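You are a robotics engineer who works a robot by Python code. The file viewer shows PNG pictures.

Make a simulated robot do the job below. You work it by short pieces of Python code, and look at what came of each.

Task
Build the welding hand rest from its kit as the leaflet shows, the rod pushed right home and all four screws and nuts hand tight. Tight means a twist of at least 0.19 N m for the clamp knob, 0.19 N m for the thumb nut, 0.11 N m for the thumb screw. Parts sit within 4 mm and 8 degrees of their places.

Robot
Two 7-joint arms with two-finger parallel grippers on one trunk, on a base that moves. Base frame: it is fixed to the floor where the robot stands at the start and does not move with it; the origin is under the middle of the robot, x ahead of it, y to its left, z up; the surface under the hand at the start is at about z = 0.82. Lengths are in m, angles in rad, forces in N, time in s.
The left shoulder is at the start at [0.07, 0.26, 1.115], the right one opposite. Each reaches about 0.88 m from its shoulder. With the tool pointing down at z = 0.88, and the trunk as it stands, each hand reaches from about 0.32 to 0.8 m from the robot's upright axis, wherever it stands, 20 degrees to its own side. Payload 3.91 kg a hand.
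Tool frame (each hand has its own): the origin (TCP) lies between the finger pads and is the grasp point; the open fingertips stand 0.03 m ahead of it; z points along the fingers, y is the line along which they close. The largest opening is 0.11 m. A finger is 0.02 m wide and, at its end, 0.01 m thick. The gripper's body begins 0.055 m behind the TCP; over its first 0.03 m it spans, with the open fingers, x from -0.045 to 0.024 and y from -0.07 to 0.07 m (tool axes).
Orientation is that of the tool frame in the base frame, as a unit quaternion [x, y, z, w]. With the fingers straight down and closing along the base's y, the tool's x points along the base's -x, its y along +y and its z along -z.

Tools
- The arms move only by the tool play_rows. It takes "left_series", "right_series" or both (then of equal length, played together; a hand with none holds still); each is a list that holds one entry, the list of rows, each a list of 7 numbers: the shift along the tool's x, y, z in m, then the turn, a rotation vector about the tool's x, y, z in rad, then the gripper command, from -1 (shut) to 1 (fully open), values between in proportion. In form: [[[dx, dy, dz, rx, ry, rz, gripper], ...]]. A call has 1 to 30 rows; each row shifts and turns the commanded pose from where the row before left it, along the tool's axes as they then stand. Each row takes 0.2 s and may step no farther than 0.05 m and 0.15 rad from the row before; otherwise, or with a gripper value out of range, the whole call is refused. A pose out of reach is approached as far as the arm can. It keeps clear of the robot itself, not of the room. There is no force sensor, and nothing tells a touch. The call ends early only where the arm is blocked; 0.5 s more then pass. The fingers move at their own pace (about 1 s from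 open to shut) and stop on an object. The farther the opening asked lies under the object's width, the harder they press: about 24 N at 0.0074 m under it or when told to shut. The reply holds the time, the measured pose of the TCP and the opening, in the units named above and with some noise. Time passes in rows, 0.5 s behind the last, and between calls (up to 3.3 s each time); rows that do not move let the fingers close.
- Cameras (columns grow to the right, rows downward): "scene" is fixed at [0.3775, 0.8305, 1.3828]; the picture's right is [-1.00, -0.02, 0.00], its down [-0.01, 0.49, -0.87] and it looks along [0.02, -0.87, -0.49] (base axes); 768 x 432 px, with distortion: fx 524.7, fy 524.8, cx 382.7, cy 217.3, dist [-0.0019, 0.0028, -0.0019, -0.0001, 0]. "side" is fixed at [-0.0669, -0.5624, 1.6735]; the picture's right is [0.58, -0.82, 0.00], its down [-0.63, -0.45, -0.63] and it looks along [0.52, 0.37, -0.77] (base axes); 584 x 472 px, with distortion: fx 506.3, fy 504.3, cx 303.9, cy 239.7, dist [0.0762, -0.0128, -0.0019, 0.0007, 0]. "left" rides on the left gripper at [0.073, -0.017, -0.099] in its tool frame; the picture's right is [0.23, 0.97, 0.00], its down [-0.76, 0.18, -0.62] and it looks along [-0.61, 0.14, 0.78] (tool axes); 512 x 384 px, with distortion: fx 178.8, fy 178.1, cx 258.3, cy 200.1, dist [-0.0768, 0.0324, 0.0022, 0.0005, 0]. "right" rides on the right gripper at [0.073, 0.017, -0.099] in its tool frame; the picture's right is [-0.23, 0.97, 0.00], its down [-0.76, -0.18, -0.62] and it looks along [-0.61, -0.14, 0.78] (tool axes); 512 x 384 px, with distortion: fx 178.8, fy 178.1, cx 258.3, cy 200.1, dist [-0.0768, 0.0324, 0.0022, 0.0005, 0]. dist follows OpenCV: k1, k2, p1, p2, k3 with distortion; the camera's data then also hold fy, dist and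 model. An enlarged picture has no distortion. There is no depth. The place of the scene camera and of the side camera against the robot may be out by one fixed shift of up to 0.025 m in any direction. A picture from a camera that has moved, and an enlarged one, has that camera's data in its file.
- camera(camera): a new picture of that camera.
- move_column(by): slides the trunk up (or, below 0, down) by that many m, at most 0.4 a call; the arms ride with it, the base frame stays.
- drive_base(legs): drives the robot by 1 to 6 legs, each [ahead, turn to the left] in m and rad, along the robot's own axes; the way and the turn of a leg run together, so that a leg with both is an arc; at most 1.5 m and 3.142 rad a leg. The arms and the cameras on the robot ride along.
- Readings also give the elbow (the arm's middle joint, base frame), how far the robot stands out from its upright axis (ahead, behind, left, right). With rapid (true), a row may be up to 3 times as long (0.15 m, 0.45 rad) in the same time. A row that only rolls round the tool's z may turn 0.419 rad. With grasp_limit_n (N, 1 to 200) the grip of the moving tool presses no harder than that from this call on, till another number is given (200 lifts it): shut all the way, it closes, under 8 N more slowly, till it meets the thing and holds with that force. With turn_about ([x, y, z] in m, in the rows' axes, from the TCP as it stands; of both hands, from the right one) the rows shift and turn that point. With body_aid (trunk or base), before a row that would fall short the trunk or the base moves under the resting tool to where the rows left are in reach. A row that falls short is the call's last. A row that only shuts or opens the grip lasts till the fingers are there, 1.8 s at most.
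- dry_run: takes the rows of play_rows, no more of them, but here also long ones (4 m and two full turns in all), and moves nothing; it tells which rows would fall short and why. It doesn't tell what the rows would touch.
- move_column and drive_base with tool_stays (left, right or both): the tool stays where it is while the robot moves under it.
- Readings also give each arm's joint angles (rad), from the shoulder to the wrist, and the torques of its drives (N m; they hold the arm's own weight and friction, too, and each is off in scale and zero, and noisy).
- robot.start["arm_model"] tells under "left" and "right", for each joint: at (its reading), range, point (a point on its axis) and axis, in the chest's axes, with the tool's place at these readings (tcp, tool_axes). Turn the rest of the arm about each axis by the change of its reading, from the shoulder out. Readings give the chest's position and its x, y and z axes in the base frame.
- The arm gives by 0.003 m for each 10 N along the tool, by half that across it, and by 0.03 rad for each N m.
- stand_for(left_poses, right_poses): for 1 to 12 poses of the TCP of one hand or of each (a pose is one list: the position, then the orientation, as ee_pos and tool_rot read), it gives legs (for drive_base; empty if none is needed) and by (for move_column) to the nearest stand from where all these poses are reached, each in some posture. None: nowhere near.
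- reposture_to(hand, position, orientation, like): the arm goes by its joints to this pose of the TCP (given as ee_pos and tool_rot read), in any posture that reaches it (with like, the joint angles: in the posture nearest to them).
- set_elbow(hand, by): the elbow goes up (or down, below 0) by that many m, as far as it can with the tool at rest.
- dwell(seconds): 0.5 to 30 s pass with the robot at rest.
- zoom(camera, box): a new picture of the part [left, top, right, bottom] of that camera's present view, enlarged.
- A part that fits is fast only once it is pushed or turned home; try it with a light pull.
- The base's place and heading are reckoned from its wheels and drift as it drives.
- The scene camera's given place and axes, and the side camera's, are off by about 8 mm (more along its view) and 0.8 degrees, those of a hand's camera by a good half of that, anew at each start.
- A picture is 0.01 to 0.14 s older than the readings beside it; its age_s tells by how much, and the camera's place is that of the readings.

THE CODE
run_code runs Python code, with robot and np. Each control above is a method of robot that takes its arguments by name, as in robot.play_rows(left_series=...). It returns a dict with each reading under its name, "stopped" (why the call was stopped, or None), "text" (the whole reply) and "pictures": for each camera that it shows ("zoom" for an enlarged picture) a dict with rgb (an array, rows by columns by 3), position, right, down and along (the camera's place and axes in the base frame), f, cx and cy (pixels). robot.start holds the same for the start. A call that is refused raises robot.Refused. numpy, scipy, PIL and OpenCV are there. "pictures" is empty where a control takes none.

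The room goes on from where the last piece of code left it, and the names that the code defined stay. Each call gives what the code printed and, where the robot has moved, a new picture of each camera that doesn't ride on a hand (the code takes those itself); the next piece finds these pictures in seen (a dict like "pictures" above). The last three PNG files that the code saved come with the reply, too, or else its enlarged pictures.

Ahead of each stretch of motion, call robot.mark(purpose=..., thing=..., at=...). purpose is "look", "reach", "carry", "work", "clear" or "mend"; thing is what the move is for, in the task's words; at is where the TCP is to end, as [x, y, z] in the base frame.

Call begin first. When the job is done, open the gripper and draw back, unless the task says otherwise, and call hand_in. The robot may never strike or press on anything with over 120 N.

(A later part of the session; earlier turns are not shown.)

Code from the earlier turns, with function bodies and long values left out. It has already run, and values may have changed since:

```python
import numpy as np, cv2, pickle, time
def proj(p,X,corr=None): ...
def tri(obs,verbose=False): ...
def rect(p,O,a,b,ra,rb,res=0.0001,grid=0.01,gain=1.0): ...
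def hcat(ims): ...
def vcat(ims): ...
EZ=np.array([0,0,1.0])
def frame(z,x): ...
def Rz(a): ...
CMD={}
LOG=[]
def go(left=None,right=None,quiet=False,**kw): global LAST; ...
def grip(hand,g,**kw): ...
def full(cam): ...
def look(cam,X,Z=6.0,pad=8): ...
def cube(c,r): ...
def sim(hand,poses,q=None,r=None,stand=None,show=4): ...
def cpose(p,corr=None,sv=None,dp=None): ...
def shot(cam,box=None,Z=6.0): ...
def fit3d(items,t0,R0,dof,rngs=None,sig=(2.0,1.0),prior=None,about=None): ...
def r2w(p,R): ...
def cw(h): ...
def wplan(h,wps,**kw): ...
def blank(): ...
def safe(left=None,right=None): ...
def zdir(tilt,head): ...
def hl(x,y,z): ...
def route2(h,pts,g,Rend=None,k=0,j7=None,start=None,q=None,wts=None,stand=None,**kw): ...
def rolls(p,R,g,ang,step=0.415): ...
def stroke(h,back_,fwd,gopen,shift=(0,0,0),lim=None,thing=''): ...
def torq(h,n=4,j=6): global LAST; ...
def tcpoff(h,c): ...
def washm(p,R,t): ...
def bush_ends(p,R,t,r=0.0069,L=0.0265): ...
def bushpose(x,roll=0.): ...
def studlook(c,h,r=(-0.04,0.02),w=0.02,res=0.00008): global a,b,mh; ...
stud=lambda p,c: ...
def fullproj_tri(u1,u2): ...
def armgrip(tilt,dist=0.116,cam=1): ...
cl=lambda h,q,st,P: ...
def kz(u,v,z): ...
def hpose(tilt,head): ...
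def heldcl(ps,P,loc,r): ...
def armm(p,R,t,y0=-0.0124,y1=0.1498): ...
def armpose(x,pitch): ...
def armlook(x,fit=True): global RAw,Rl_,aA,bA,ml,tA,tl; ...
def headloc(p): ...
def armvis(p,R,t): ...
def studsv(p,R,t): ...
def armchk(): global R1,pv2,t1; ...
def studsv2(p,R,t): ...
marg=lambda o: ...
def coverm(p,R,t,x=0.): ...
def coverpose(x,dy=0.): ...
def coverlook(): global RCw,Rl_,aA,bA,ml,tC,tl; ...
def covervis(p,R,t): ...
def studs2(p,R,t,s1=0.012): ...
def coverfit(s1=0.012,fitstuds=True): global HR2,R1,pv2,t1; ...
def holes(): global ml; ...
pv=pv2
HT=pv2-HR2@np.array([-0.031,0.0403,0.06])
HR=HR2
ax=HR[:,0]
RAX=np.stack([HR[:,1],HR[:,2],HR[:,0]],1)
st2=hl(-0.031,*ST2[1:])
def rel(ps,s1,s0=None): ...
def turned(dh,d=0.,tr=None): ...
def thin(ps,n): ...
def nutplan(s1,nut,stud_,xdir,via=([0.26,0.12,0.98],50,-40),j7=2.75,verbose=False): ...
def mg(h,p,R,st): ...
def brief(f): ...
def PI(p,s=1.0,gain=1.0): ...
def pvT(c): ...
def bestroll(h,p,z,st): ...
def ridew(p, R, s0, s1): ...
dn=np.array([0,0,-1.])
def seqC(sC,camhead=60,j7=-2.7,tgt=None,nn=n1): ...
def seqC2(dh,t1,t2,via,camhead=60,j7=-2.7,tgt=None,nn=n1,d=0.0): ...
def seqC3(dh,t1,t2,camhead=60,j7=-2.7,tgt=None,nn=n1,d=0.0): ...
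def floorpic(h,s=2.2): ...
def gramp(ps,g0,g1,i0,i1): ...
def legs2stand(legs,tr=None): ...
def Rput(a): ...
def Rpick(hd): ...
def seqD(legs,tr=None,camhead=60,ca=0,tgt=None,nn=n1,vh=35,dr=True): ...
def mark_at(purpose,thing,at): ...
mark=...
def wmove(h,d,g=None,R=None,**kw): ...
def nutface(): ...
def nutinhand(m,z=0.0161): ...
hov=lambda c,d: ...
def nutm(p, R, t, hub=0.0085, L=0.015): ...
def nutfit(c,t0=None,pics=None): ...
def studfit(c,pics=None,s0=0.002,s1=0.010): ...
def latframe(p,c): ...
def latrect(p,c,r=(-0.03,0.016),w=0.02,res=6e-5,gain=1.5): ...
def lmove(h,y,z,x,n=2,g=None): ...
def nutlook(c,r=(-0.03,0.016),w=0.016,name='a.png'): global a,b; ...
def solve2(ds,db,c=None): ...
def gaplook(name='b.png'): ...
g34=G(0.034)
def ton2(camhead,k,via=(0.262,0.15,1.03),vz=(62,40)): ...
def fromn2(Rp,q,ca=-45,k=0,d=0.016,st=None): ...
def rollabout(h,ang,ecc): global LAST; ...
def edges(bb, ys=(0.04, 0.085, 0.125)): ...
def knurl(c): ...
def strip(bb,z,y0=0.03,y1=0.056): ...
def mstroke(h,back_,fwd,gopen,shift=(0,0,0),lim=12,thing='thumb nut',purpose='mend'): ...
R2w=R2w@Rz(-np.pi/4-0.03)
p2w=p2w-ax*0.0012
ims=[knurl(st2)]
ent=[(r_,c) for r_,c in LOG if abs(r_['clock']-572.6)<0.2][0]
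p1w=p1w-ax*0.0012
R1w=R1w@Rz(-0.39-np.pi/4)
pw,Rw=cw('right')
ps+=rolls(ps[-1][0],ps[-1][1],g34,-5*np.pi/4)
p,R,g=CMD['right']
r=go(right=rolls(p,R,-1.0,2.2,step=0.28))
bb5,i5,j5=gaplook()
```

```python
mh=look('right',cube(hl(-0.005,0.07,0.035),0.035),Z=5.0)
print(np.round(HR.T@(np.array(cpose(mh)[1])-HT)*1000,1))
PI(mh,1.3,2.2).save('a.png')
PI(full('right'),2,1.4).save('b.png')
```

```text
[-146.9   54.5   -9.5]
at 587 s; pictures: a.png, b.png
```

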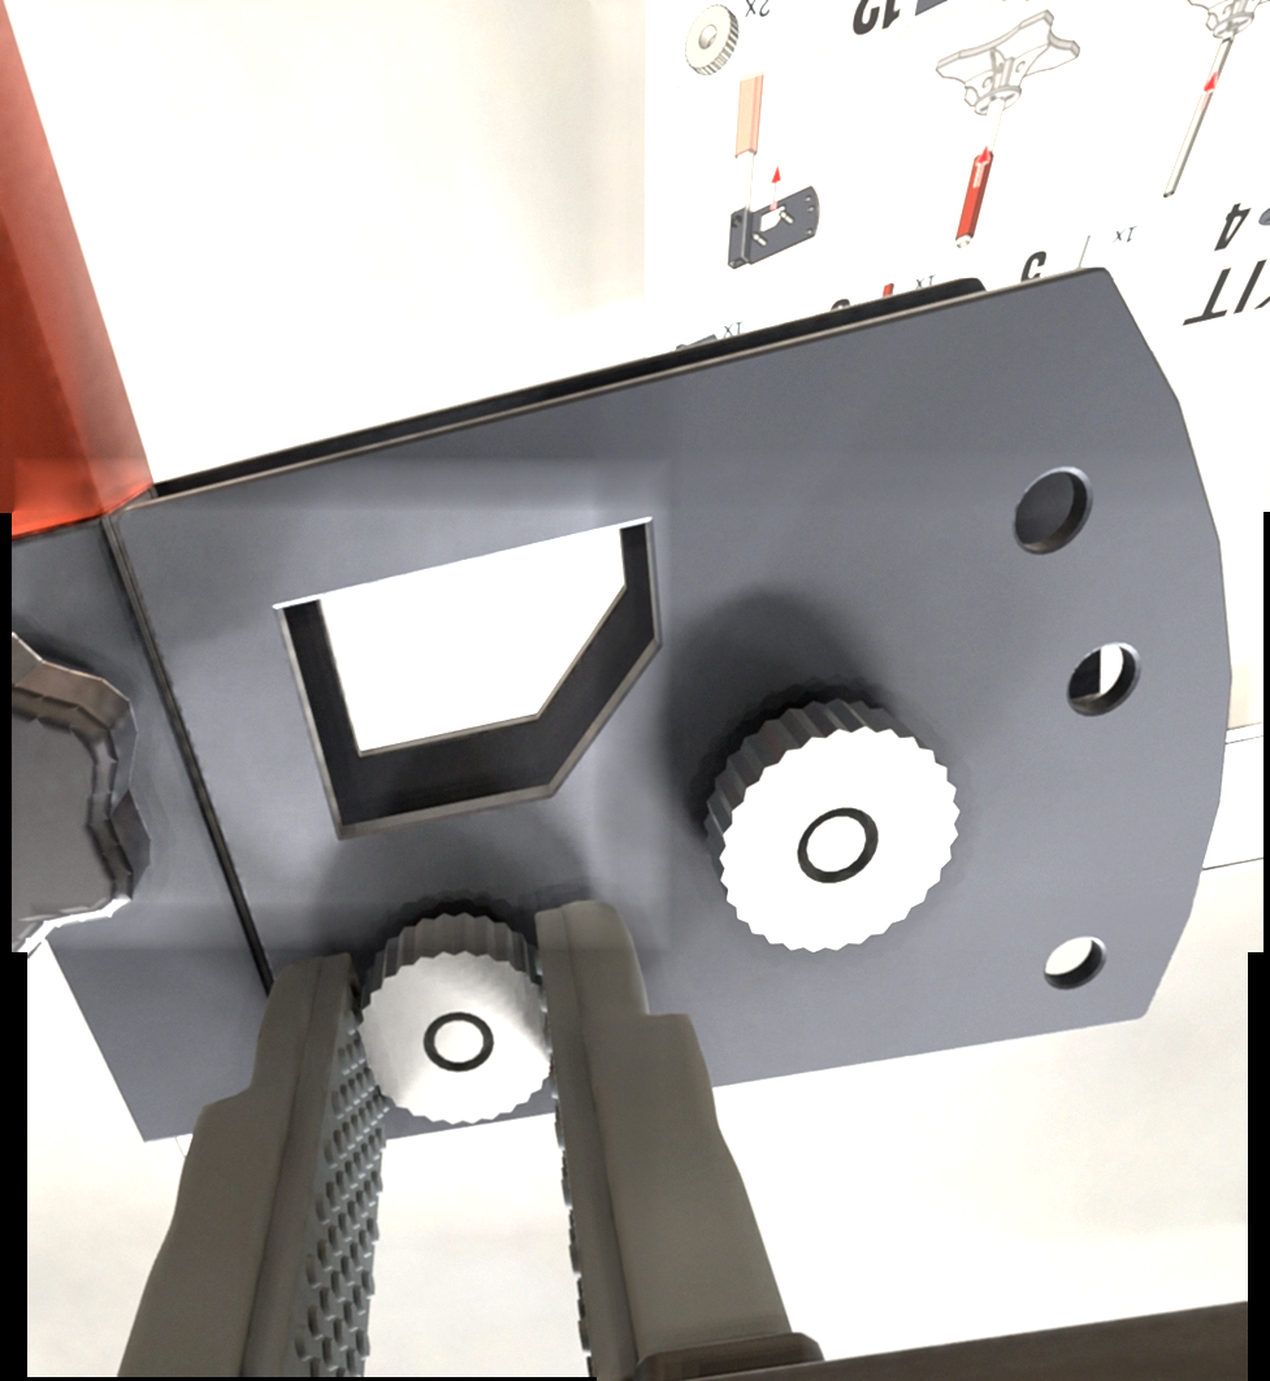

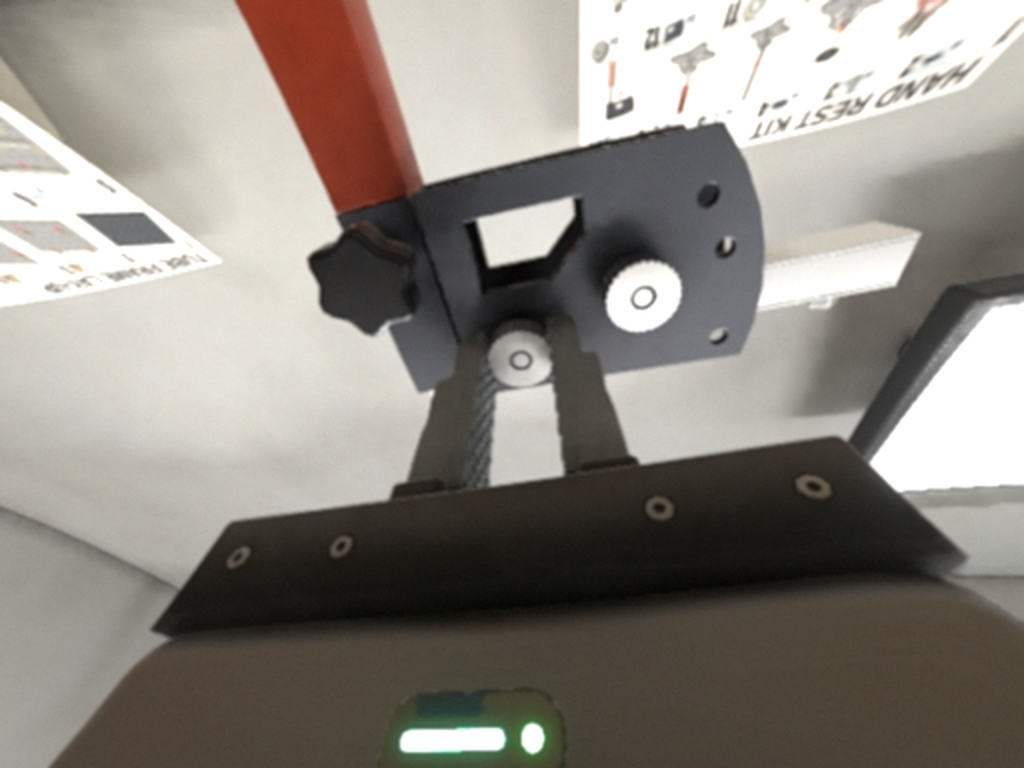

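```python
from scipy.ndimage import gaussian_filter1d as gf
def prof(bb,y,z,xs,w=0.003):
    im=np.asarray(bb['rgb']).astype(np.float32).mean(2); pr=np.zeros(len(xs))
    for dy in np.linspace(-w,w,11):
        uv=proj(bb,np.array([hl(x,y+dy,z) for x in xs])).astype(np.float32)
        pr+=cv2.remap(im,uv[None,:,0],uv[None,:,1],cv2.INTER_LINEAR)[0]
    return pr/11
def armgap(bb,ys=(0.045,0.085,0.10)):
    out=[]
    for y in ys:
        xs=np.arange(-0.004,0.022,2e-5); d=gf(prof(bb,y,0.081,xs),8,order=1)
        i=np.where(xs>0.0105)[0][:400]; xb=xs[i[np.argmax(d[i])]]
        i=np.where(xs<0.007)[0]; xa=xs[i[np.argmin(d[i])]]
        out.append((xb-xa)*1000)
    return np.round(out,2)
bb8,i8,j8=gaplook()
for n in ['bb0','bb1','bb2','bb3','bb4','bb6','bb7','bb8']: print(n,armgap(globals()[n]),edges(globals()[n],(0.045,0.085,0.125)))
blank()
```

```text
bb0 [12.4  13.06 13.32] [30.9 30.8 30.7]
bb1 [12.42 13.08 13.36] [30.  30.4 31. ]
bb2 [12.42 13.06 13.32] [28.7 30.4 32.3]
bb3 [12.78 13.24 13.38] [28.6 30.4 32.2]
bb4 [12.74 13.22 13.38] [29.2 30.4 31.7]
bb6 [11.8  12.36 12.6 ] [26.2 27.3 28.6]
bb7 [11.82 12.38 12.62] [26.2 27.3 28.4]
bb8 [12.12 12.52 12.72] [27.5 27.7 28. ]
at 587 s; pictures: z.png
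```

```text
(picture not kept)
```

```python
import inspect
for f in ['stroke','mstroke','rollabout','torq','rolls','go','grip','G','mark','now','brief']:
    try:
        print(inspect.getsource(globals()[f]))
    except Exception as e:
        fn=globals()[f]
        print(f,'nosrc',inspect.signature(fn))
blank()
```

```text
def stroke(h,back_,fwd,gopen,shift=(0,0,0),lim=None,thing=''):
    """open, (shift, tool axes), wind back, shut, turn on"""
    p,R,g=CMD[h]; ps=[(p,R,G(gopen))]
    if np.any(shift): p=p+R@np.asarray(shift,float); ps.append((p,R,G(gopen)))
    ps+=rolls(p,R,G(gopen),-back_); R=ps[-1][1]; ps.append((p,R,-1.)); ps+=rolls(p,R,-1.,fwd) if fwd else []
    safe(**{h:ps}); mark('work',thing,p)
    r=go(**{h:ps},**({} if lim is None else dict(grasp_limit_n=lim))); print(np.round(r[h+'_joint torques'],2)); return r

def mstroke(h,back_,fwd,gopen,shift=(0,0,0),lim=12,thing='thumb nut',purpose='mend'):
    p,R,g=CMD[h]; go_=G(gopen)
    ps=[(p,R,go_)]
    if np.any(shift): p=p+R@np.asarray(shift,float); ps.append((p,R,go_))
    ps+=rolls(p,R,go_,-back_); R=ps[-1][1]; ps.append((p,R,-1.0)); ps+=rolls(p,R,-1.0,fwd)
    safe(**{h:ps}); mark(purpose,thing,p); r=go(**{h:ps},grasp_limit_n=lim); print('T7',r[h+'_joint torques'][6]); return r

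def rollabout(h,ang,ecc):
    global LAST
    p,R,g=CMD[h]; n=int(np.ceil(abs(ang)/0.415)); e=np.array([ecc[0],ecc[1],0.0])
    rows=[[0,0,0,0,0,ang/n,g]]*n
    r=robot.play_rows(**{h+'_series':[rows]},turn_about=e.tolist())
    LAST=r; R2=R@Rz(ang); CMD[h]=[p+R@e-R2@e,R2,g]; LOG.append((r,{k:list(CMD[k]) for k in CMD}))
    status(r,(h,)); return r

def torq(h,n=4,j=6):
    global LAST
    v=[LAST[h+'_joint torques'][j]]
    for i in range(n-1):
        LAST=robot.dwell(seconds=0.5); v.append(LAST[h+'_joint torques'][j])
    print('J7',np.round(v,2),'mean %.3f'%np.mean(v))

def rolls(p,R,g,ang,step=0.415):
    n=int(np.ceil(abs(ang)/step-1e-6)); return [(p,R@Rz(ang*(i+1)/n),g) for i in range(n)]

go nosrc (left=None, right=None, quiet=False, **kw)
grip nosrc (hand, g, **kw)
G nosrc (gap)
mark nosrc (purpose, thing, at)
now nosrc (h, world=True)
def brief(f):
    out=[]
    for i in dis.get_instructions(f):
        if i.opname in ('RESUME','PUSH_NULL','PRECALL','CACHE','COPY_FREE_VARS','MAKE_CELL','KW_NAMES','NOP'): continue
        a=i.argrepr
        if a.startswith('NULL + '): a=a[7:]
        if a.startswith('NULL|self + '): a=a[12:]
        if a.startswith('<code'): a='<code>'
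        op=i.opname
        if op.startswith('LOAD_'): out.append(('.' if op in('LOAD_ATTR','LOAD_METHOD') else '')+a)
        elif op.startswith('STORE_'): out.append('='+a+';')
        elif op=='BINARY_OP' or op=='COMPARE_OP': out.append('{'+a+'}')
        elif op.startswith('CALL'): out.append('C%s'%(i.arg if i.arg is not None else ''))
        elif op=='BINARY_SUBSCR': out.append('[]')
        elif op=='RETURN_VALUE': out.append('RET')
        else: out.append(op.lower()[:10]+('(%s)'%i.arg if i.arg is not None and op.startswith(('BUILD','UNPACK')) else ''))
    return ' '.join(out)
at 587 s; pictures: z.png
```

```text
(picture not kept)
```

```python
p,R,g=CMD['right']
print((RAX.T@(r2w(p,R)[0]-pv))*1000)
mark('work','thumb nut',p)
ps=rolls(p,R,-1.0,2.75)
safe(right=ps)
r=go(right=ps,grasp_limit_n=200)
print(r['right_joint angles'],r['right_joint torques'],r['right_finger_gap'])
torq('right',3)
blank()
```

```text
[  6.15   3.35 -21.9 ]
right p [ 0.2937 -0.1016  1.0877] err mm [-2.5 -6.2 -3. ] mrad [ 1.9 -3.8  5.8] read err [-1.2 -6.3 -1.8] gap 0.0222 q [-0.3, 0.18, -0.02, 2.22, 0.86, -0.36, 2.57]
clock 588.4 chest z 1.3771 stopped None
[-0.3, 0.183, -0.021, 2.225, 0.857, -0.356, 2.567] [4.04, 5.27, 2.3, 6.5, -0.13, 2.27, 0.22] 0.0222
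J7 [0.22 0.18 0.1 ] mean 0.167
at 589 s; pictures: scene, side, z.png
```

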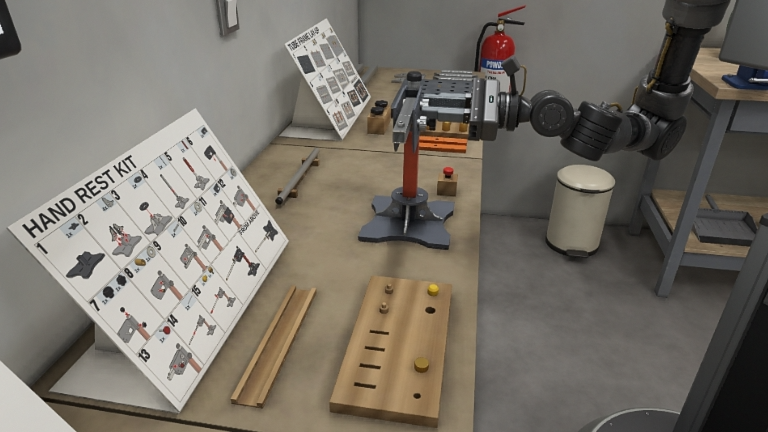

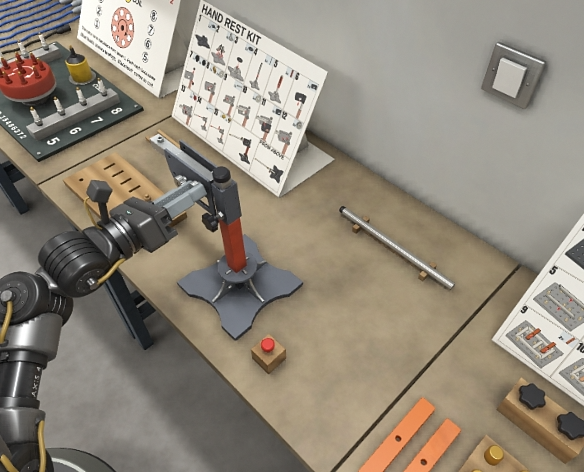

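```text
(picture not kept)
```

```python
r=stroke('right',np.pi,0.83,0.034,(0,0,0),200,'thumb nut')
print(r['right_finger_gap']); torq('right',2)
blank()
```

```text
right p [ 0.2926 -0.1015  1.0884] err mm [-3.6 -6.2 -2.3] mrad [ 1.4 -0.5  6. ] read err [-2.5 -6.4 -2. ] gap 0.0222 q [-0.3, 0.24, -0.09, 2.23, 0.94, -0.37, 0.25]
clock 593.3 chest z 1.3774 stopped None
[ 4.37  6.58  2.29  6.42 -0.26  1.88  0.35]
0.0222
J7 [0.35 0.16] mean 0.255
at 594 s; pictures: scene, side, z.png
```

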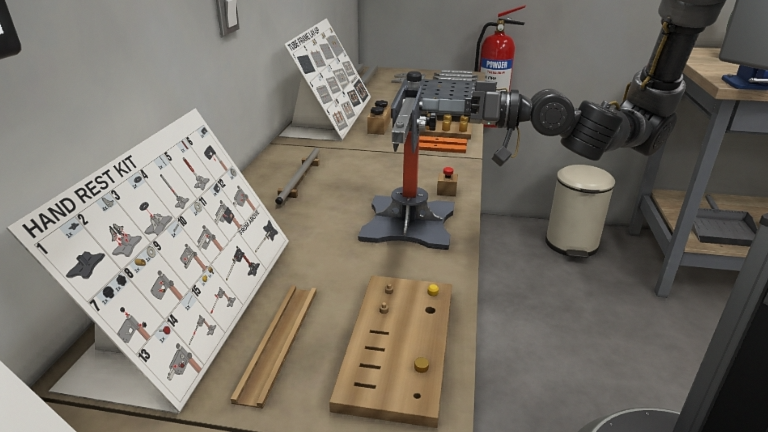

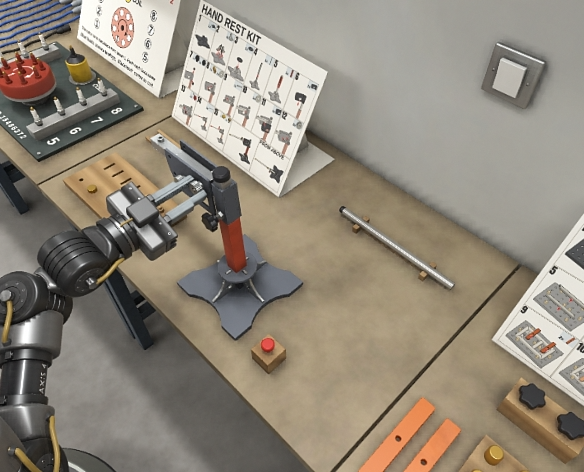

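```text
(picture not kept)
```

```python
p,R,g=CMD['right']
mark('work','thumb nut',p)
r=go(right=rolls(p,R,-1.0,0.45,step=0.15),grasp_limit_n=200)
print(r['right_joint torques'],r['right_finger_gap'])
torq('right',2)
blank()
```

```text
right p [ 0.2953 -0.1018  1.0871] err mm [-0.9 -6.5 -3.6] mrad [-6.6 -0.4 -0.3] read err [-2.1 -6.6 -2.4] gap 0.0222 q [-0.29, 0.22, -0.07, 2.22, 0.93, -0.36, 0.69]
clock 594.7 chest z 1.3777 stopped None
[5.26, 4.76, 1.18, 5.78, -0.58, 1.46, 0.38] 0.0222
J7 [0.38 0.33] mean 0.355
at 595 s; pictures: scene, side, z.png
```

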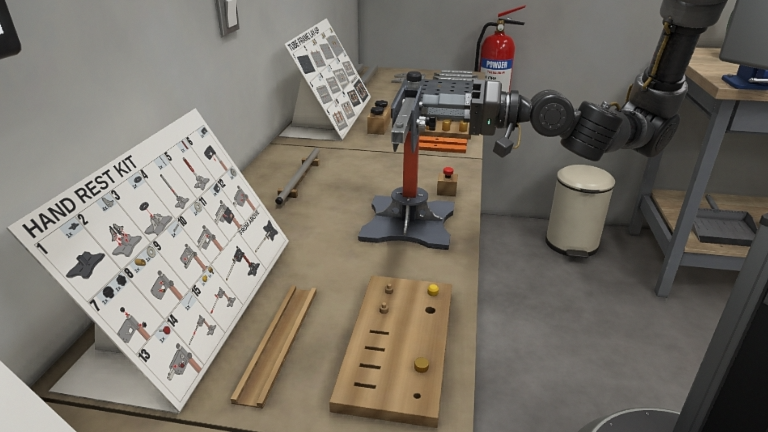

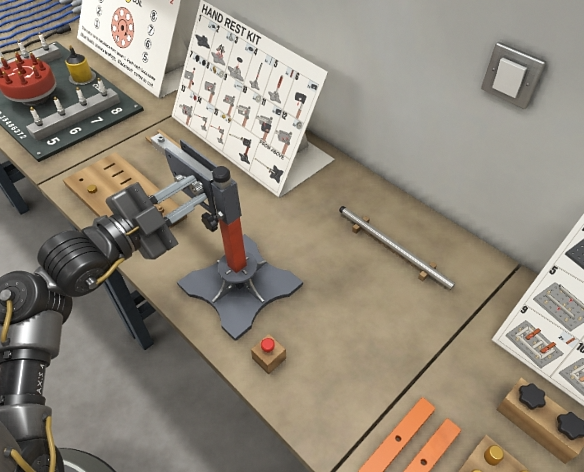

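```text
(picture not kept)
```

```python
p,R,g=CMD['right']
mark('work','thumb nut',p)
r=go(right=rolls(p,R,-1.0,0.45,step=0.15),grasp_limit_n=200)
print(r['right_joint torques'],r['right_finger_gap'])
torq('right',2)
blank()
```

```text
right p [ 0.2934 -0.1012  1.0864] err mm [-2.8 -5.9 -4.3] mrad [-6.9  2.9  7.2] read err [-1.5 -6.8 -2.7] gap 0.0221 q [-0.3, 0.22, -0.07, 2.22, 0.92, -0.36, 1.15]
clock 596.2 chest z 1.3786 stopped None
[5.37, 6.19, 1.47, 6.38, -0.62, 2.15, 0.49] 0.0221
J7 [0.49 0.35] mean 0.420
at 597 s; pictures: scene, side, z.png
```

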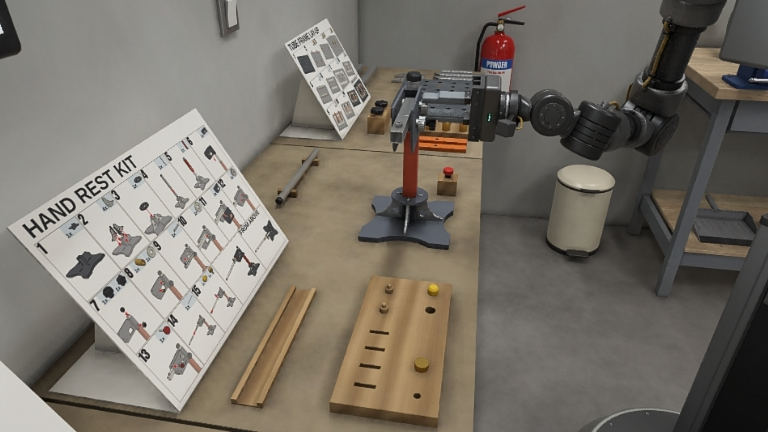

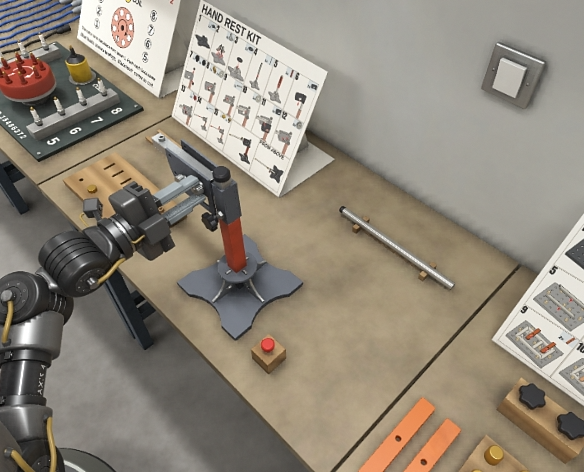

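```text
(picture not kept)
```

```python
p,R,g=CMD['right']
mark('work','thumb nut',p)
r=go(right=rolls(p,R,-1.0,0.42,step=0.14),grasp_limit_n=200)
print(r['right_joint torques'],r['right_finger_gap'])
torq('right',2)
print(brief(gaplook)); print(brief(edges))
blank()
```

```text
right p [ 0.2942 -0.099   1.0866] err mm [-2.  -3.6 -4.1] mrad [-5.2 -3.2  5.9] read err [-2.5 -5.9 -3. ] gap 0.0234 q [-0.3, 0.21, -0.05, 2.22, 0.9, -0.36, 1.57]
clock 597.7 chest z 1.3783 stopped None
[5.55, 6.37, 2.4, 5.97, -0.18, 1.75, 0.38] 0.0234
J7 [0.38 0.33] mean 0.355
look + NULL 'side' cube + NULL hl + NULL 0 0.06 0.075 C3 0.045 C2 C2 =bb; rect + NULL bb hl + NULL 0 0 0.081 C3 ax HR None None build_slic(2) 1 build_tupl(2) [] (-0.03, 0.026) (0.015, 0.13) 0.00015 0.002 1.8 ('res', 'grid', 'gain') C9 =im; rect + NULL bb hl + NULL 0 0 0.081 C3 ax HR None None build_slic(2) 1 build_tupl(2) [] (-0.028, 0.024) (0.03, 0.055) 6e-05 0.002 1.8 ('res', 'grid', 'gain') C9 =im2; bb, im im2 build_tupl(3) RET
build_list(0) =out; ys get_iter extended_a for_iter =y; np .arange + NULL|self -0.027 0.022 5e-05 C3 =xs; np .zeros + NULL|self len + NULL xs C1 C1 =pr; np .linspace + NULL|self -0.002 0.002 9 C3 get_iter for_iter =dy; np .array + NULL|self xs get_iter x swap build_list(0) swap get_iter for_iter =x; hl + NULL x, y dy {+} 0.081 C3 list_appen jump_backw end_for pop_top swap =x; C1 =X; proj + NULL bb, X C2 .astype + NULL|self np .float32 C1 =uv; np .asarray + NULL|self bb 'rgb' [] C1 .astype + NULL|self np .float32 C1 .mean + NULL|self 2 C1 =im; pr cv2 .remap + NULL|self im, uv None None None build_slic(2) 0 build_tupl(3) [] uv None None None build_slic(2) 1 build_tupl(3) [] cv2 .INTER_LINEAR C4 0 [] {+=} =pr; jump_backw end_for pop_top 0 ('gaussian_filter1d',) import_nam import_fro =gf; pop_top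 gf pr 4 1 ('order',) C3 =d; np .where + NULL|self xs 0.0105 {>} xs 0.0185 {<} {&} C1 0 [] =i; int + NULL round + NULL 80.0 C1 C1 =k; xs, i np .argmax + NULL|self d, i [] 1.0 {*} C1 [] [] =xb; np .where + NULL|self xs -0.0255 {>} xs -0.014 {<} {&} C1 0 [] =i, xs; i np .argmax + NULL|self np .minimum + NULL|self d, i [] 3 C2 np .minimum + NULL|self d np .minimum + NULL|self i, k {+} len + NULL xs C1 1 {-} C2 [] 3 C2 {+} C1 [] [] =xc; out .append + NULL|self xb xc {-} 0.004 {-} 1000 {*} C1 pop_top extended_a jump_backw end_for pop_top np .round + NULL|self out 1 C2 RET swap pop_top swap =x; reraise
at 598 s; pictures: scene, side, z.png
```

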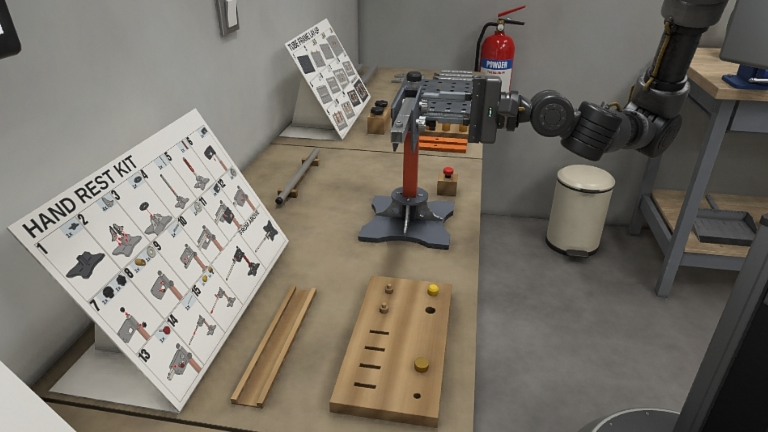

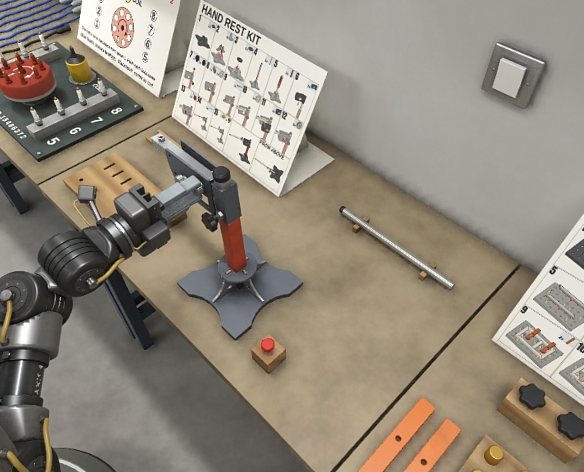

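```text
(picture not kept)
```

```python
c=np.array([0.247,-0.282,0.865])
a=look('scene',cube(c,0.03),6.0); b=look('side',cube(c,0.03),6.0)
l=shot('scene',[125,295,250,400],6.0)
hcat([PI(a,1.0,1.3),PI(b,1.0,1.3)]).save('a.png'); PI(l,1.2).save('b.png')
pinA,pinB=a,b
print(a['rgb'].shape,b['rgb'].shape)
```

```text
(434, 767, 3) (474, 584, 3)
at 598 s; pictures: a.png, b.png
```

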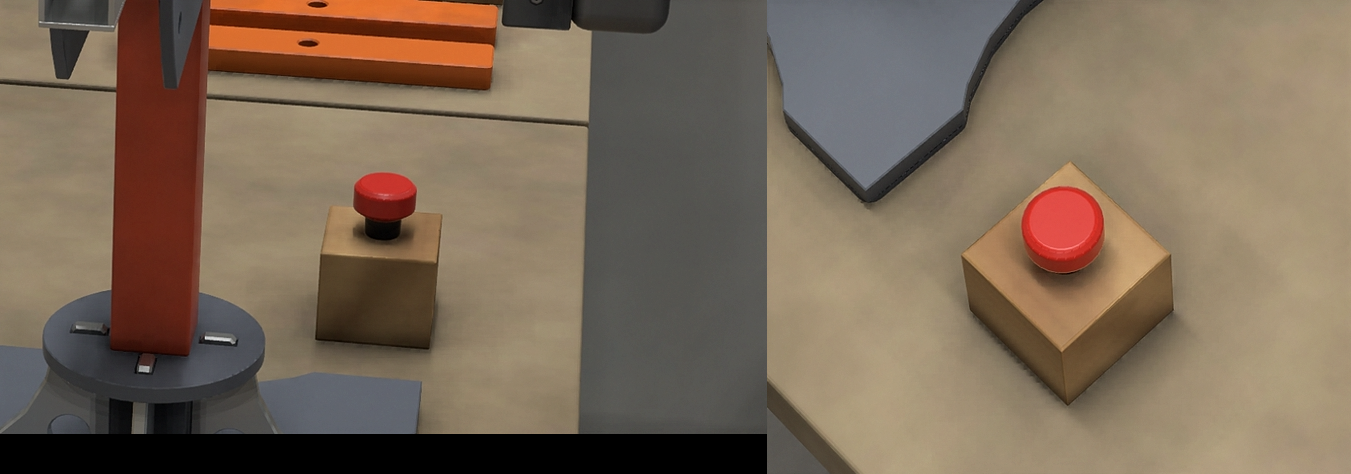

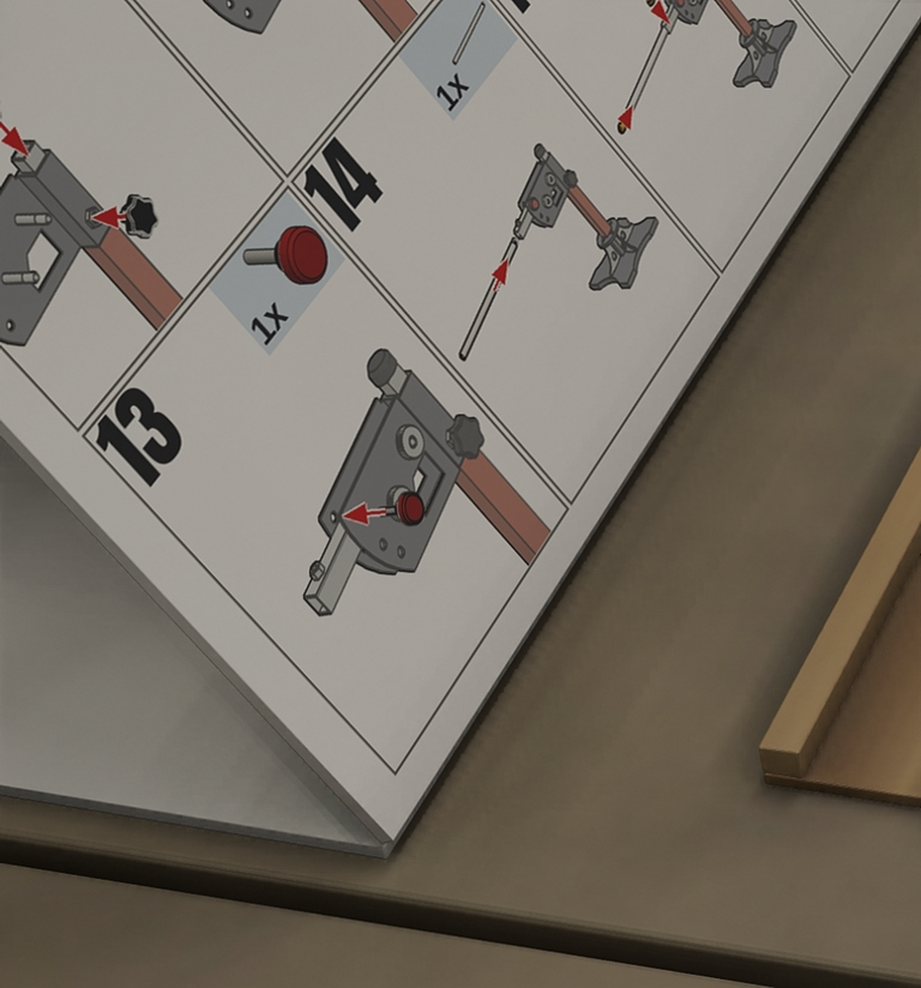

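```python
print(brief(tri)[:600]); print(brief(fit3d)[:1800])
X=tri([(pinA,(385.5,181)),(pinB,(295,224))],verbose=True); print(X)
blank()
```

```text
np .zeros (3, 3) C1 =A; np .zeros 3 C1 =b; obs get_iter for_iter unpack_seq(2) =p, uv; ray + NULL p, uv C2 unpack_seq(2) =t, d; np .eye 3 C1 np .outer d, d C2 {-} =M, A; M {+=} =A, b; M, t {@} {+=} =b; jump_backw end_for pop_top np .linalg .solve + NULL|self A, b C2 =X; verbose to_bool pop_jump_i print + NULL X, obs get_iter p uv swap build_list(0) swap get_iter for_iter unpack_seq(2) =p, uv; round + NULL float + NULL np .linalg .norm + NULL|self np .cross X ray + NULL p, uv C2 0 [] {-} ray + NULL p, uv C2 1 [] C2 C1 C1 1000 {*} 2 C2 list_appen jump_backw end_for pop_top swap =uv; =p; C2 pop_t
np .asarray + NULL|self dof float C2 =dof; np .asarray + NULL|self rngs float C2 =rngs; about pop_jump_i np .zeros + NULL|self 3 C1 jump_forwa np .asarray + NULL|self about float C2 =ab; R0 ab dof rngs t0 build_tupl(5) <code> make_funct set_functi =pose; items pose prior build_tupl(3) <code> make_funct set_functi =sc; np .zeros + NULL|self len + NULL dof C1 C1 =v; sig 0 [] 1.5 {*} 1.0 build_tupl(2) build_list(1) sig get_iter x swap build_list(0) swap get_iter for_iter =x, x; 0.3 build_tupl(2) list_appen jump_backw end_for pop_top swap =x; {+} get_iter extended_a for_iter unpack_seq(2) =s; =rr; range + NULL 2 C1 get_iter for_iter =rep; range + NULL len + NULL dof C1 C1 get_iter for_iter =i; np .linspace + NULL|self rr unary_nega rr 15 C3 1 rep {+} {/} =c; np .eye + NULL|self len + NULL dof C1 C1 i [] =e, v; e, c np .argmax + NULL|self c get_iter x swap build_list(0) swap get_iter for_iter =x; sc v, e x {*} {+} s C2 list_appen jump_backw end_for pop_top swap =x; C1 [] {*} {+} =v; jump_backw end_for pop_top jump_backw end_for pop_top minimize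 + NULL s sc build_tupl(2) <code> make_funct set_functi v 'Nelder-Mead' dict + NULL np .vstack + NULL|self v, v np .eye + NULL|self len + NULL v C1 C1 0.1 {*} {+} build_list(2) C1 0.003 0.0001 150 len + NULL v C1 {*} ('initial_simplex', 'xatol', 'fatol', 'maxfev') C4 ('method', 'options') C4 .x =v; extended_a jump_backw end_for pop_top pose v C1 unpack_seq(2) =R; =t; t R, v rngs {*} sc v, sig -1 [] C2 build_tupl(4) RET swap pop_top swap =x; reraise swap pop_top swap =x; reraise
[ 0.2454 -0.2841  0.8788] [0.49, 0.49]
[ 0.2454 -0.2841  0.8788]
at 598 s; pictures: z.png
```

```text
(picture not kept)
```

```python
PIN0=X.copy()
def vrect(p,c,ra,rb,res=1e-4,gain=1.4,grid=0.005):
    d=c-np.array(p['position']); d[2]=0; d/=np.linalg.norm(d); a=np.cross(d,EZ)
    return rect(p,np.array([c[0],c[1],0.0]),a,EZ,ra,rb,res=res,grid=grid,gain=gain)
i1=vrect(pinA,PIN0,(-0.028,0.028),(0.835,0.89),res=8e-5)
i2=rect(pinB,np.array([PIN0[0],PIN0[1],0.8788]),np.array([1.,0,0]),np.array([0,1.,0]),(-0.028,0.028),(-0.028,0.028),res=8e-5,grid=0.005,gain=1.2)
hcat([i1,i2]).save('a.png')
```

```text
at 598 s; pictures: a.png
```

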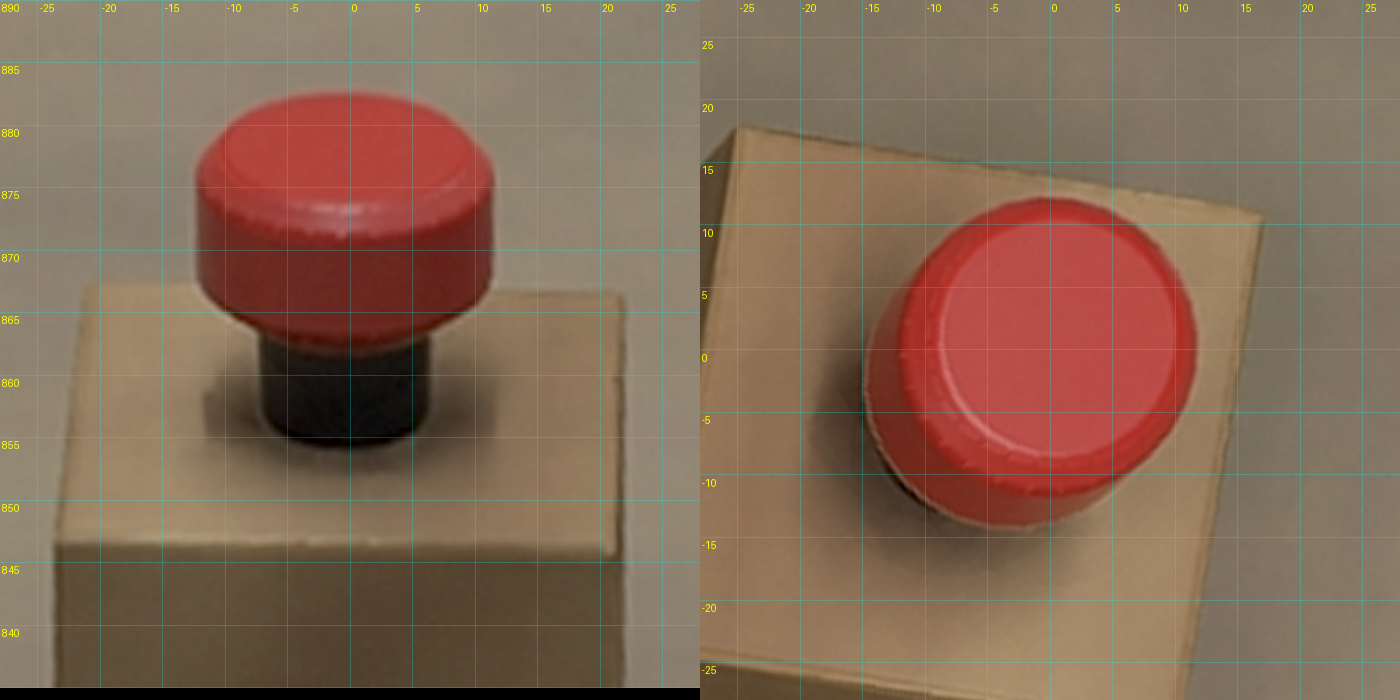

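```python
PIN0=np.array([0.2459,-0.2836,0.8785])
for f in ['route2','sim','wplan','zdir','Rpick','Rput','marg','clearance','gramp','wmove','lmove','cw','mark']:
    print('##',f,brief(globals()[f])[:1500])
print(route2.__doc__)
print(robot.start['arm_model']['right'])
```

```text
## route2 start pop_jump_i cw + NULL h C1 jump_forwa start None 2 binary_sli unpack_seq(2) =p0; =R0; start pop_jump_i CMD h [] 2 [] jump_forwa start 2 [] =g0; np .asarray + NULL|self p0 C1 build_list(1) pts get_iter x swap build_list(0) swap get_iter for_iter =x; np .asarray + NULL|self x 0 [] float C2 list_appen jump_backw end_for pop_top swap =x; {+} =P; R0 build_list(1) =Rs; pts get_iter for_iter =x; Rs .append + NULL|self swing + NULL Rs -1 [] x 1 [] C2 C1 pop_top jump_backw end_for pop_top wts pop_jump_i np .array + NULL|self range + NULL len + NULL pts C1 C1 get_iter i swap build_list(0) swap get_iter for_iter =i; max + NULL np .linalg .norm + NULL|self P i 1 {+} [] P i [] {-} C1 np .linalg .norm + NULL|self rv + NULL Rs i [] .T Rs i 1 {+} [] {@} C1 C1 3 {/} C2 list_appen jump_backw end_for pop_top swap =i; C1 jump_forwa np .asarray + NULL|self wts float C2 =L; np .concatenate + NULL|self 0 build_list(1) np .cumsum + NULL|self L C1 build_list(2) C1 L .sum + NULL|self C0 {/} =C; C P R0 Rs g g0 h kw p0 pts start build_tupl(11) <code> make_funct set_functi =build; Rend pop_jump_i Rs -1 [] .T Rend {@} =d, build; np .arctan2 + NULL|self d (1, 0) [] d (0, 0) [] C2 2 np .pi {*} k {*} {+} C1 RET 0.0 =psi; j7 pop_jump_i h 'right' {bool(==)} pop_jump_i 1 jump_forwa -1 =sg; best + NULL h build_list(1) w2r + NULL P -1 [] Rs -1 [] C2 list_exten stand pop_jump_i standnow + NULL C0 jump_forwa stand list_appen C6 C0 =b; q pop_jump_i LAST h '_joint angles' {+} [] jump_forwa q =q0; sim + NULL h bu
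## sim r pop_jump_i LAST jump_forwa r =r; np .array + NULL|self r 'chest axes' [] C1 .T =Rb; np .array + NULL|self r 'chest position' [] C1 =c; stand pop_jump_i Rz + NULL stand 2 [] C1 =Rb; np .array + NULL|self stand 0 [] stand 1 [] 1.1137 stand 3 [] {+} build_list(3) C1 =c; np .array + NULL|self q pop_jump_i r, hand '_joint angles' {+} [] jump_forwa q build_list(1) float C2 =Q; build_list(0) =out; poses get_iter for_iter unpack_seq(3) =p, R; =g; ikb + NULL hand, Rb .T p, c {-} {@} Rb .T R {@} Q 15 ('it',) C5 unpack_seq(3) =Q, e; =pts, out; .append + NULL|self np .concatenate + NULL|self Q 0 [] e 1000 {*} Rb, pts (0, 3) [] {@} c {+} build_list(3) C1 C1 pop_top jump_backw end_for pop_top np .array + NULL|self out C1 =out; show to_bool pop_jump_i np .printoptions + NULL|self 2 ('precision',) C1 before_wit pop_top print + NULL out list + NULL range + NULL show 1 {-} len + NULL out C1 1 {-} show C3 C1 -1 build_list(1) {+} [] C1 pop_top None None None C2 pop_top out RET out RET push_exc_i with_excep to_bool pop_jump_i reraise pop_top pop_except pop_top pop_top out RET copy pop_except reraise
## wplan plan + NULL h, wps get_iter w swap build_list(0) swap get_iter for_iter =w; w2r + NULL w 0 [] w 1 [] C2 tuple + NULL w 2 None binary_sli C1 {+} list_appen jump_backw end_for pop_top swap =w; build_tupl(2) build_map(0) kw dict_merge C1 RET swap pop_top swap =w; reraise
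## zdir np .radians + NULL|self tilt, head build_list(2) C1 unpack_seq(2) =tilt, head; np .array + NULL|self np .sin + NULL|self tilt C1 np .cos + NULL|self head C1 {*} np .sin + NULL|self tilt C1 np .sin + NULL|self head C1 {*} np .cos + NULL|self tilt C1 unary_nega build_list(3) C1 RET
## Rpick frame + NULL dn np .cos + NULL|self np .radians + NULL|self hd C1 C1 np .sin + NULL|self np .radians + NULL|self hd C1 C1 0 build_list(3) C2 RET
## Rput np .radians + NULL|self a C1 =a; frame + NULL ax HR None None build_slic(2) 2 build_tupl(2) [] np .cos + NULL|self a C1 {*} HR None None build_slic(2) 1 build_tupl(2) [] np .sin + NULL|self a C1 {*} {+} C2 RET
## marg float + NULL np .minimum + NULL|self o None None build_slic(2) None 7 build_slic(2) build_tupl(2) [] LO {-} HI o None None build_slic(2) None 7 build_slic(2) build_tupl(2) [] {-} C2 .min + NULL|self C0 C1 RET
## clearance build_list(0) =d; o None None build_slic(2) None 7 build_slic(2) build_tupl(2) [] get_iter for_iter =q; armpts + NULL h, q s C3 =A, d; .append + NULL|self np .linalg .norm + NULL|self A None None build_slic(2) None None 3 build_slic(2) build_tupl(3) [] P None [] {-} 2 ('axis',) C2 A None None build_slic(2) 3 None build_slic(2) build_tupl(2) [] {-} .min + NULL|self C0 C1 pop_top jump_backw end_for pop_top np .round + NULL|self np .array + NULL|self d C1 1000 {*} C1 RET
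## gramp enumerate + NULL ps C1 get_iter i p R _ swap build_list(0) swap get_iter for_iter unpack_seq(2) =i; unpack_seq(3) =p, R; =_, p; R, g0 g1, g0 {-} float + NULL np .clip + NULL|self i, i0 {-} 1 {+} max + NULL i1, i0 {-} 1 {+} 1 C2 {/} 0 1 C3 C1 {*} {+} build_tupl(3) list_appen jump_backw end_for pop_top swap =_; =R; =p; =i; RET swap pop_top swap =_; =R; =p; =i; reraise
## wmove cw + NULL h C1 unpack_seq(2) =p, R0; wplan + NULL h, p np .asarray + NULL|self d C1 {+} R pop_jump_i R0 jump_forwa R g 0 build_tupl(4) build_list(1) build_tupl(2) build_map(0) kw dict_merge C1 RET
## lmove CMD h [] unpack_seq(3) =p, R; =g0; shifted + NULL p, R g pop_jump_i g0 jump_forwa g build_tupl(3) build_list(1) n {*} RAX np .array + NULL|self y, z x build_list(3) C1 {@} 0.001 {*} n C3 RET
## cw r2w + NULL CMD h [] 0 [] CMD h [] 1 [] C2 RET
## mark robot .mark + NULL|self purpose, thing at get_iter x swap build_list(0) swap get_iter for_iter =x; float + NULL x C1 list_appen jump_backw end_for pop_top swap =x; ('purpose', 'thing', 'at') C3 pop_top return_con swap pop_top swap =x; reraise
pts: (p,z,blend) in the world; the roll is spread over the way (wts: share of each leg); ends at Rend (+k turns) or at joint-7 value j7
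{'at': [2.30872, 0.63111, -2.16124, 1.59087, -1.45997, 0.57229, 2.38604], 'range': [[-1.15192, 2.96706], [-0.40143, 2.56563], [-2.56563, 2.56563], [0.03491, 2.51327], [-1.46608, 1.46608], [-2.00713, 2.00713], [-3.00197, 3.00197]], 'point': [[0.0698, -0.1877, 0.0001], [0.0698, -0.2601, 0.0001], [0.1376, -0.327, 0.0618], [0.3187, -0.4625, 0.2032], [0.5059, -0.322, 0.1984], [0.5365, -0.3508, 0.1332], [0.5365, -0.3508, 0.0782]], 'axis': [[0.0, -1.0, 0.0001], [0.6729, -0.0001, -0.7397], [0.5972, -0.59, 0.5434], [-0.316, 0.4496, 0.8355], [0.6119, -0.5764, 0.5416], [0.6857, 0.7279, 0.0], [0.0, 0.0, -1.0]], 'slides': [False, False, False, False, False, False, False], 'tcp': [0.5365, -0.3508, -0.0568], 'tool_axes': [[-1.0, 0.0, 0.0], [0.0, 1.0, 0.0], [0.0, 0.0, -1.0]]}
at 598 s; pictures: none, as the robot has not moved
```

```python
p0,R0=cw('right')
print(p0,R0[:,2],R0[:,0])
def tryroute(pts,g,**kw):
    ps=route2('right',pts,g,**kw); o=sim('right',ps,show=0)
    return ps,o
back=p0-ax*0.05
for tilt,hd in [(0,0),(15,-20),(30,-20),(30,-60),(30,20)]:
    z=zdir(tilt,hd)
    tip=PIN0+np.array([0,0,-0.012])
    pe=tip-z*0.026
    pts=[(back,R0[:,2],0.02),(pe+EZ*0.05,z,0.02),(pe,z,0)]
    ps,o=tryroute(pts,g34)
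    print(tilt,hd,len(ps),'err',o[:,7].max().round(1),'marg',round(marg(o),2),np.round(o[-1,:7],2),'maxstep',np.abs(np.diff(o[:,:7],axis=0)).max().round(2))
ps,o=tryroute([(back,R0[:,2],0.02),(PIN0+EZ*0.07,dn,0.02),(PIN0+EZ*0.014,dn,0)],g34)
print(np.round(o,2))
```

```text
[ 0.2961 -0.0803  1.0907] [ 0.9866 -0.163  -0.0033] [0.1617 0.9761 0.1454]
0 0 17 err 15.4 marg 0.0 [ 0.07  0.19  1.01  1.69  0.13 -1.89  1.3 ] maxstep 0.85
15 -20 15 err 57.1 marg 0.0 [-0.16  0.32  1.05  1.69 -1.46 -1.26  3.  ] maxstep 2.18
30 -20 13 err 7.8 marg 0.0 [-0.25  0.14  1.05  1.9  -0.96 -1.19  2.58] maxstep 1.76
30 -60 15 err 0.0 marg 0.01 [ 0.42 -0.12  1.16  1.81  1.23 -0.91  0.23] maxstep 0.32
30 20 14 err 3.0 marg 0.0 [-0.39  0.39  1.06  1.71 -1.33 -0.7   2.79] maxstep 1.43
[[-0.3   0.17 -0.07  2.25  0.91 -0.35  1.52  0.   -0.15 -0.19  1.01]
 [-0.35  0.13 -0.1   2.3   0.93 -0.3   1.48  0.   -0.17 -0.18  1.02]
 [-0.38  0.13 -0.07  2.37  0.95 -0.45  1.45  0.   -0.18 -0.19  1.02]
 [-0.39  0.16 -0.02  2.4   0.97 -0.64  1.44  0.   -0.18 -0.2   1.02]
 [-0.39  0.2   0.03  2.42  1.   -0.83  1.43  0.   -0.17 -0.22  1.02]
 [-0.39  0.25  0.08  2.42  1.01 -1.03  1.44  0.   -0.15 -0.23  1.03]
 [-0.42  0.39  0.09  2.4   1.02 -1.21  1.57  0.   -0.13 -0.28  1.05]
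 [-0.25  0.31  0.19  2.37  1.46 -1.42  0.94  0.   -0.1  -0.23  1.02]
 [-0.28  0.38  0.25  2.31  1.33 -1.6   1.08  0.   -0.09 -0.25  1.03]
 [-0.28  0.43  0.3   2.23  1.33 -1.76  1.08  0.   -0.08 -0.27  1.04]
 [-0.26  0.48  0.35  2.12  1.32 -1.91  1.04  0.   -0.06 -0.28  1.05]
 [-0.2   0.42  0.5   2.02  1.1  -2.    1.04  0.   -0.06 -0.26  1.04]
 [ 0.12  0.14  1.08  1.94  0.   -2.    1.36  1.03 -0.02 -0.13  1.01]
 [ 0.11  0.15  1.1   1.84 -0.08 -2.    1.4  19.93 -0.02 -0.13  1.01]
 [ 0.12  0.18  1.1   1.75 -0.07 -1.97  1.41  0.   -0.01 -0.14  1.02]
 [ 0.11  0.17  1.1   1.71 -0.07 -1.92  1.41  0.   -0.02 -0.14  1.01]
 [ 0.11  0.17  1.1   1.69 -0.07 -1.89  1.41  0.   -0.02 -0.14  1.01]]
at 598 s; pictures: none, as the robot has not moved
```

```python
HC=PIN0+np.array([0,0,-0.0065])   # centre of head's cylinder
def pinR(tilt,hd,s):
    z=zdir(tilt,hd); x=np.array([np.cos(np.radians(hd)),np.sin(np.radians(hd)),0])*s
    return frame(z,x)
for tilt in (20,):
  for hd in (-70,-55,-45,-35,-25):
    for s in (1,-1):
        Rg=pinR(tilt,hd,s); z=Rg[:,2]
        pe=HC-z*0.021
        pts=[(back,R0[:,2],0.02),(pe+EZ*0.06-z*0.02,z,0.02),(pe,z,0)]
        ps,o=tryroute(pts,g34,Rend=Rg,wts=[0.01,1,0.01])
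        print(tilt,hd,s,len(ps),'err',o[:,7].max().round(1),'marg',round(marg(o),2),np.round(o[-1,:7],2),'maxstep',np.abs(np.diff(o[:,:7],axis=0)).max().round(2))
```

```text
20 -70 1 25 err 0.0 marg 0.0 [ 0.81  0.01  1.59  1.74  1.25 -0.7   1.86] maxstep 0.21
20 -70 -1 18 err 0.0 marg 0.08 [-0.2   0.27  0.65  1.83  0.08 -1.7   1.11] maxstep 0.57
20 -55 1 23 err 0.0 marg 0.0 [ 0.83  0.01  1.66  1.79  1.21 -0.8   1.55] maxstep 0.27
20 -55 -1 18 err 86.6 marg 0.0 [ 2.58  2.31 -2.56  1.91 -1.46 -0.9   3.  ] maxstep 3.71
20 -45 1 22 err 0.0 marg 0.0 [ 0.87  0.04  1.74  1.81  1.19 -0.85  1.31] maxstep 0.39
20 -45 -1 19 err 65.7 marg 0.0 [-0.45  0.97  0.25  1.8  -1.3  -0.92  2.8 ] maxstep 2.02
20 -35 1 21 err 0.0 marg 0.0 [ 0.94  0.1   1.85  1.82  1.17 -0.89  1.02] maxstep 0.85
20 -35 -1 20 err 0.0 marg 0.06 [-0.07  0.23  0.6   1.79  1.4  -1.6  -0.78] maxstep 0.35
20 -25 1 21 err 0.0 marg 0.0 [ 0.04 -0.01  1.13  1.89  0.02 -1.55  2.99] maxstep 1.43
20 -25 -1 20 err 0.0 marg 0.0 [-0.38  1.49 -0.55  1.88 -0.51 -0.64  2.66] maxstep 0.95
at 598 s; pictures: none, as the robot has not moved
```

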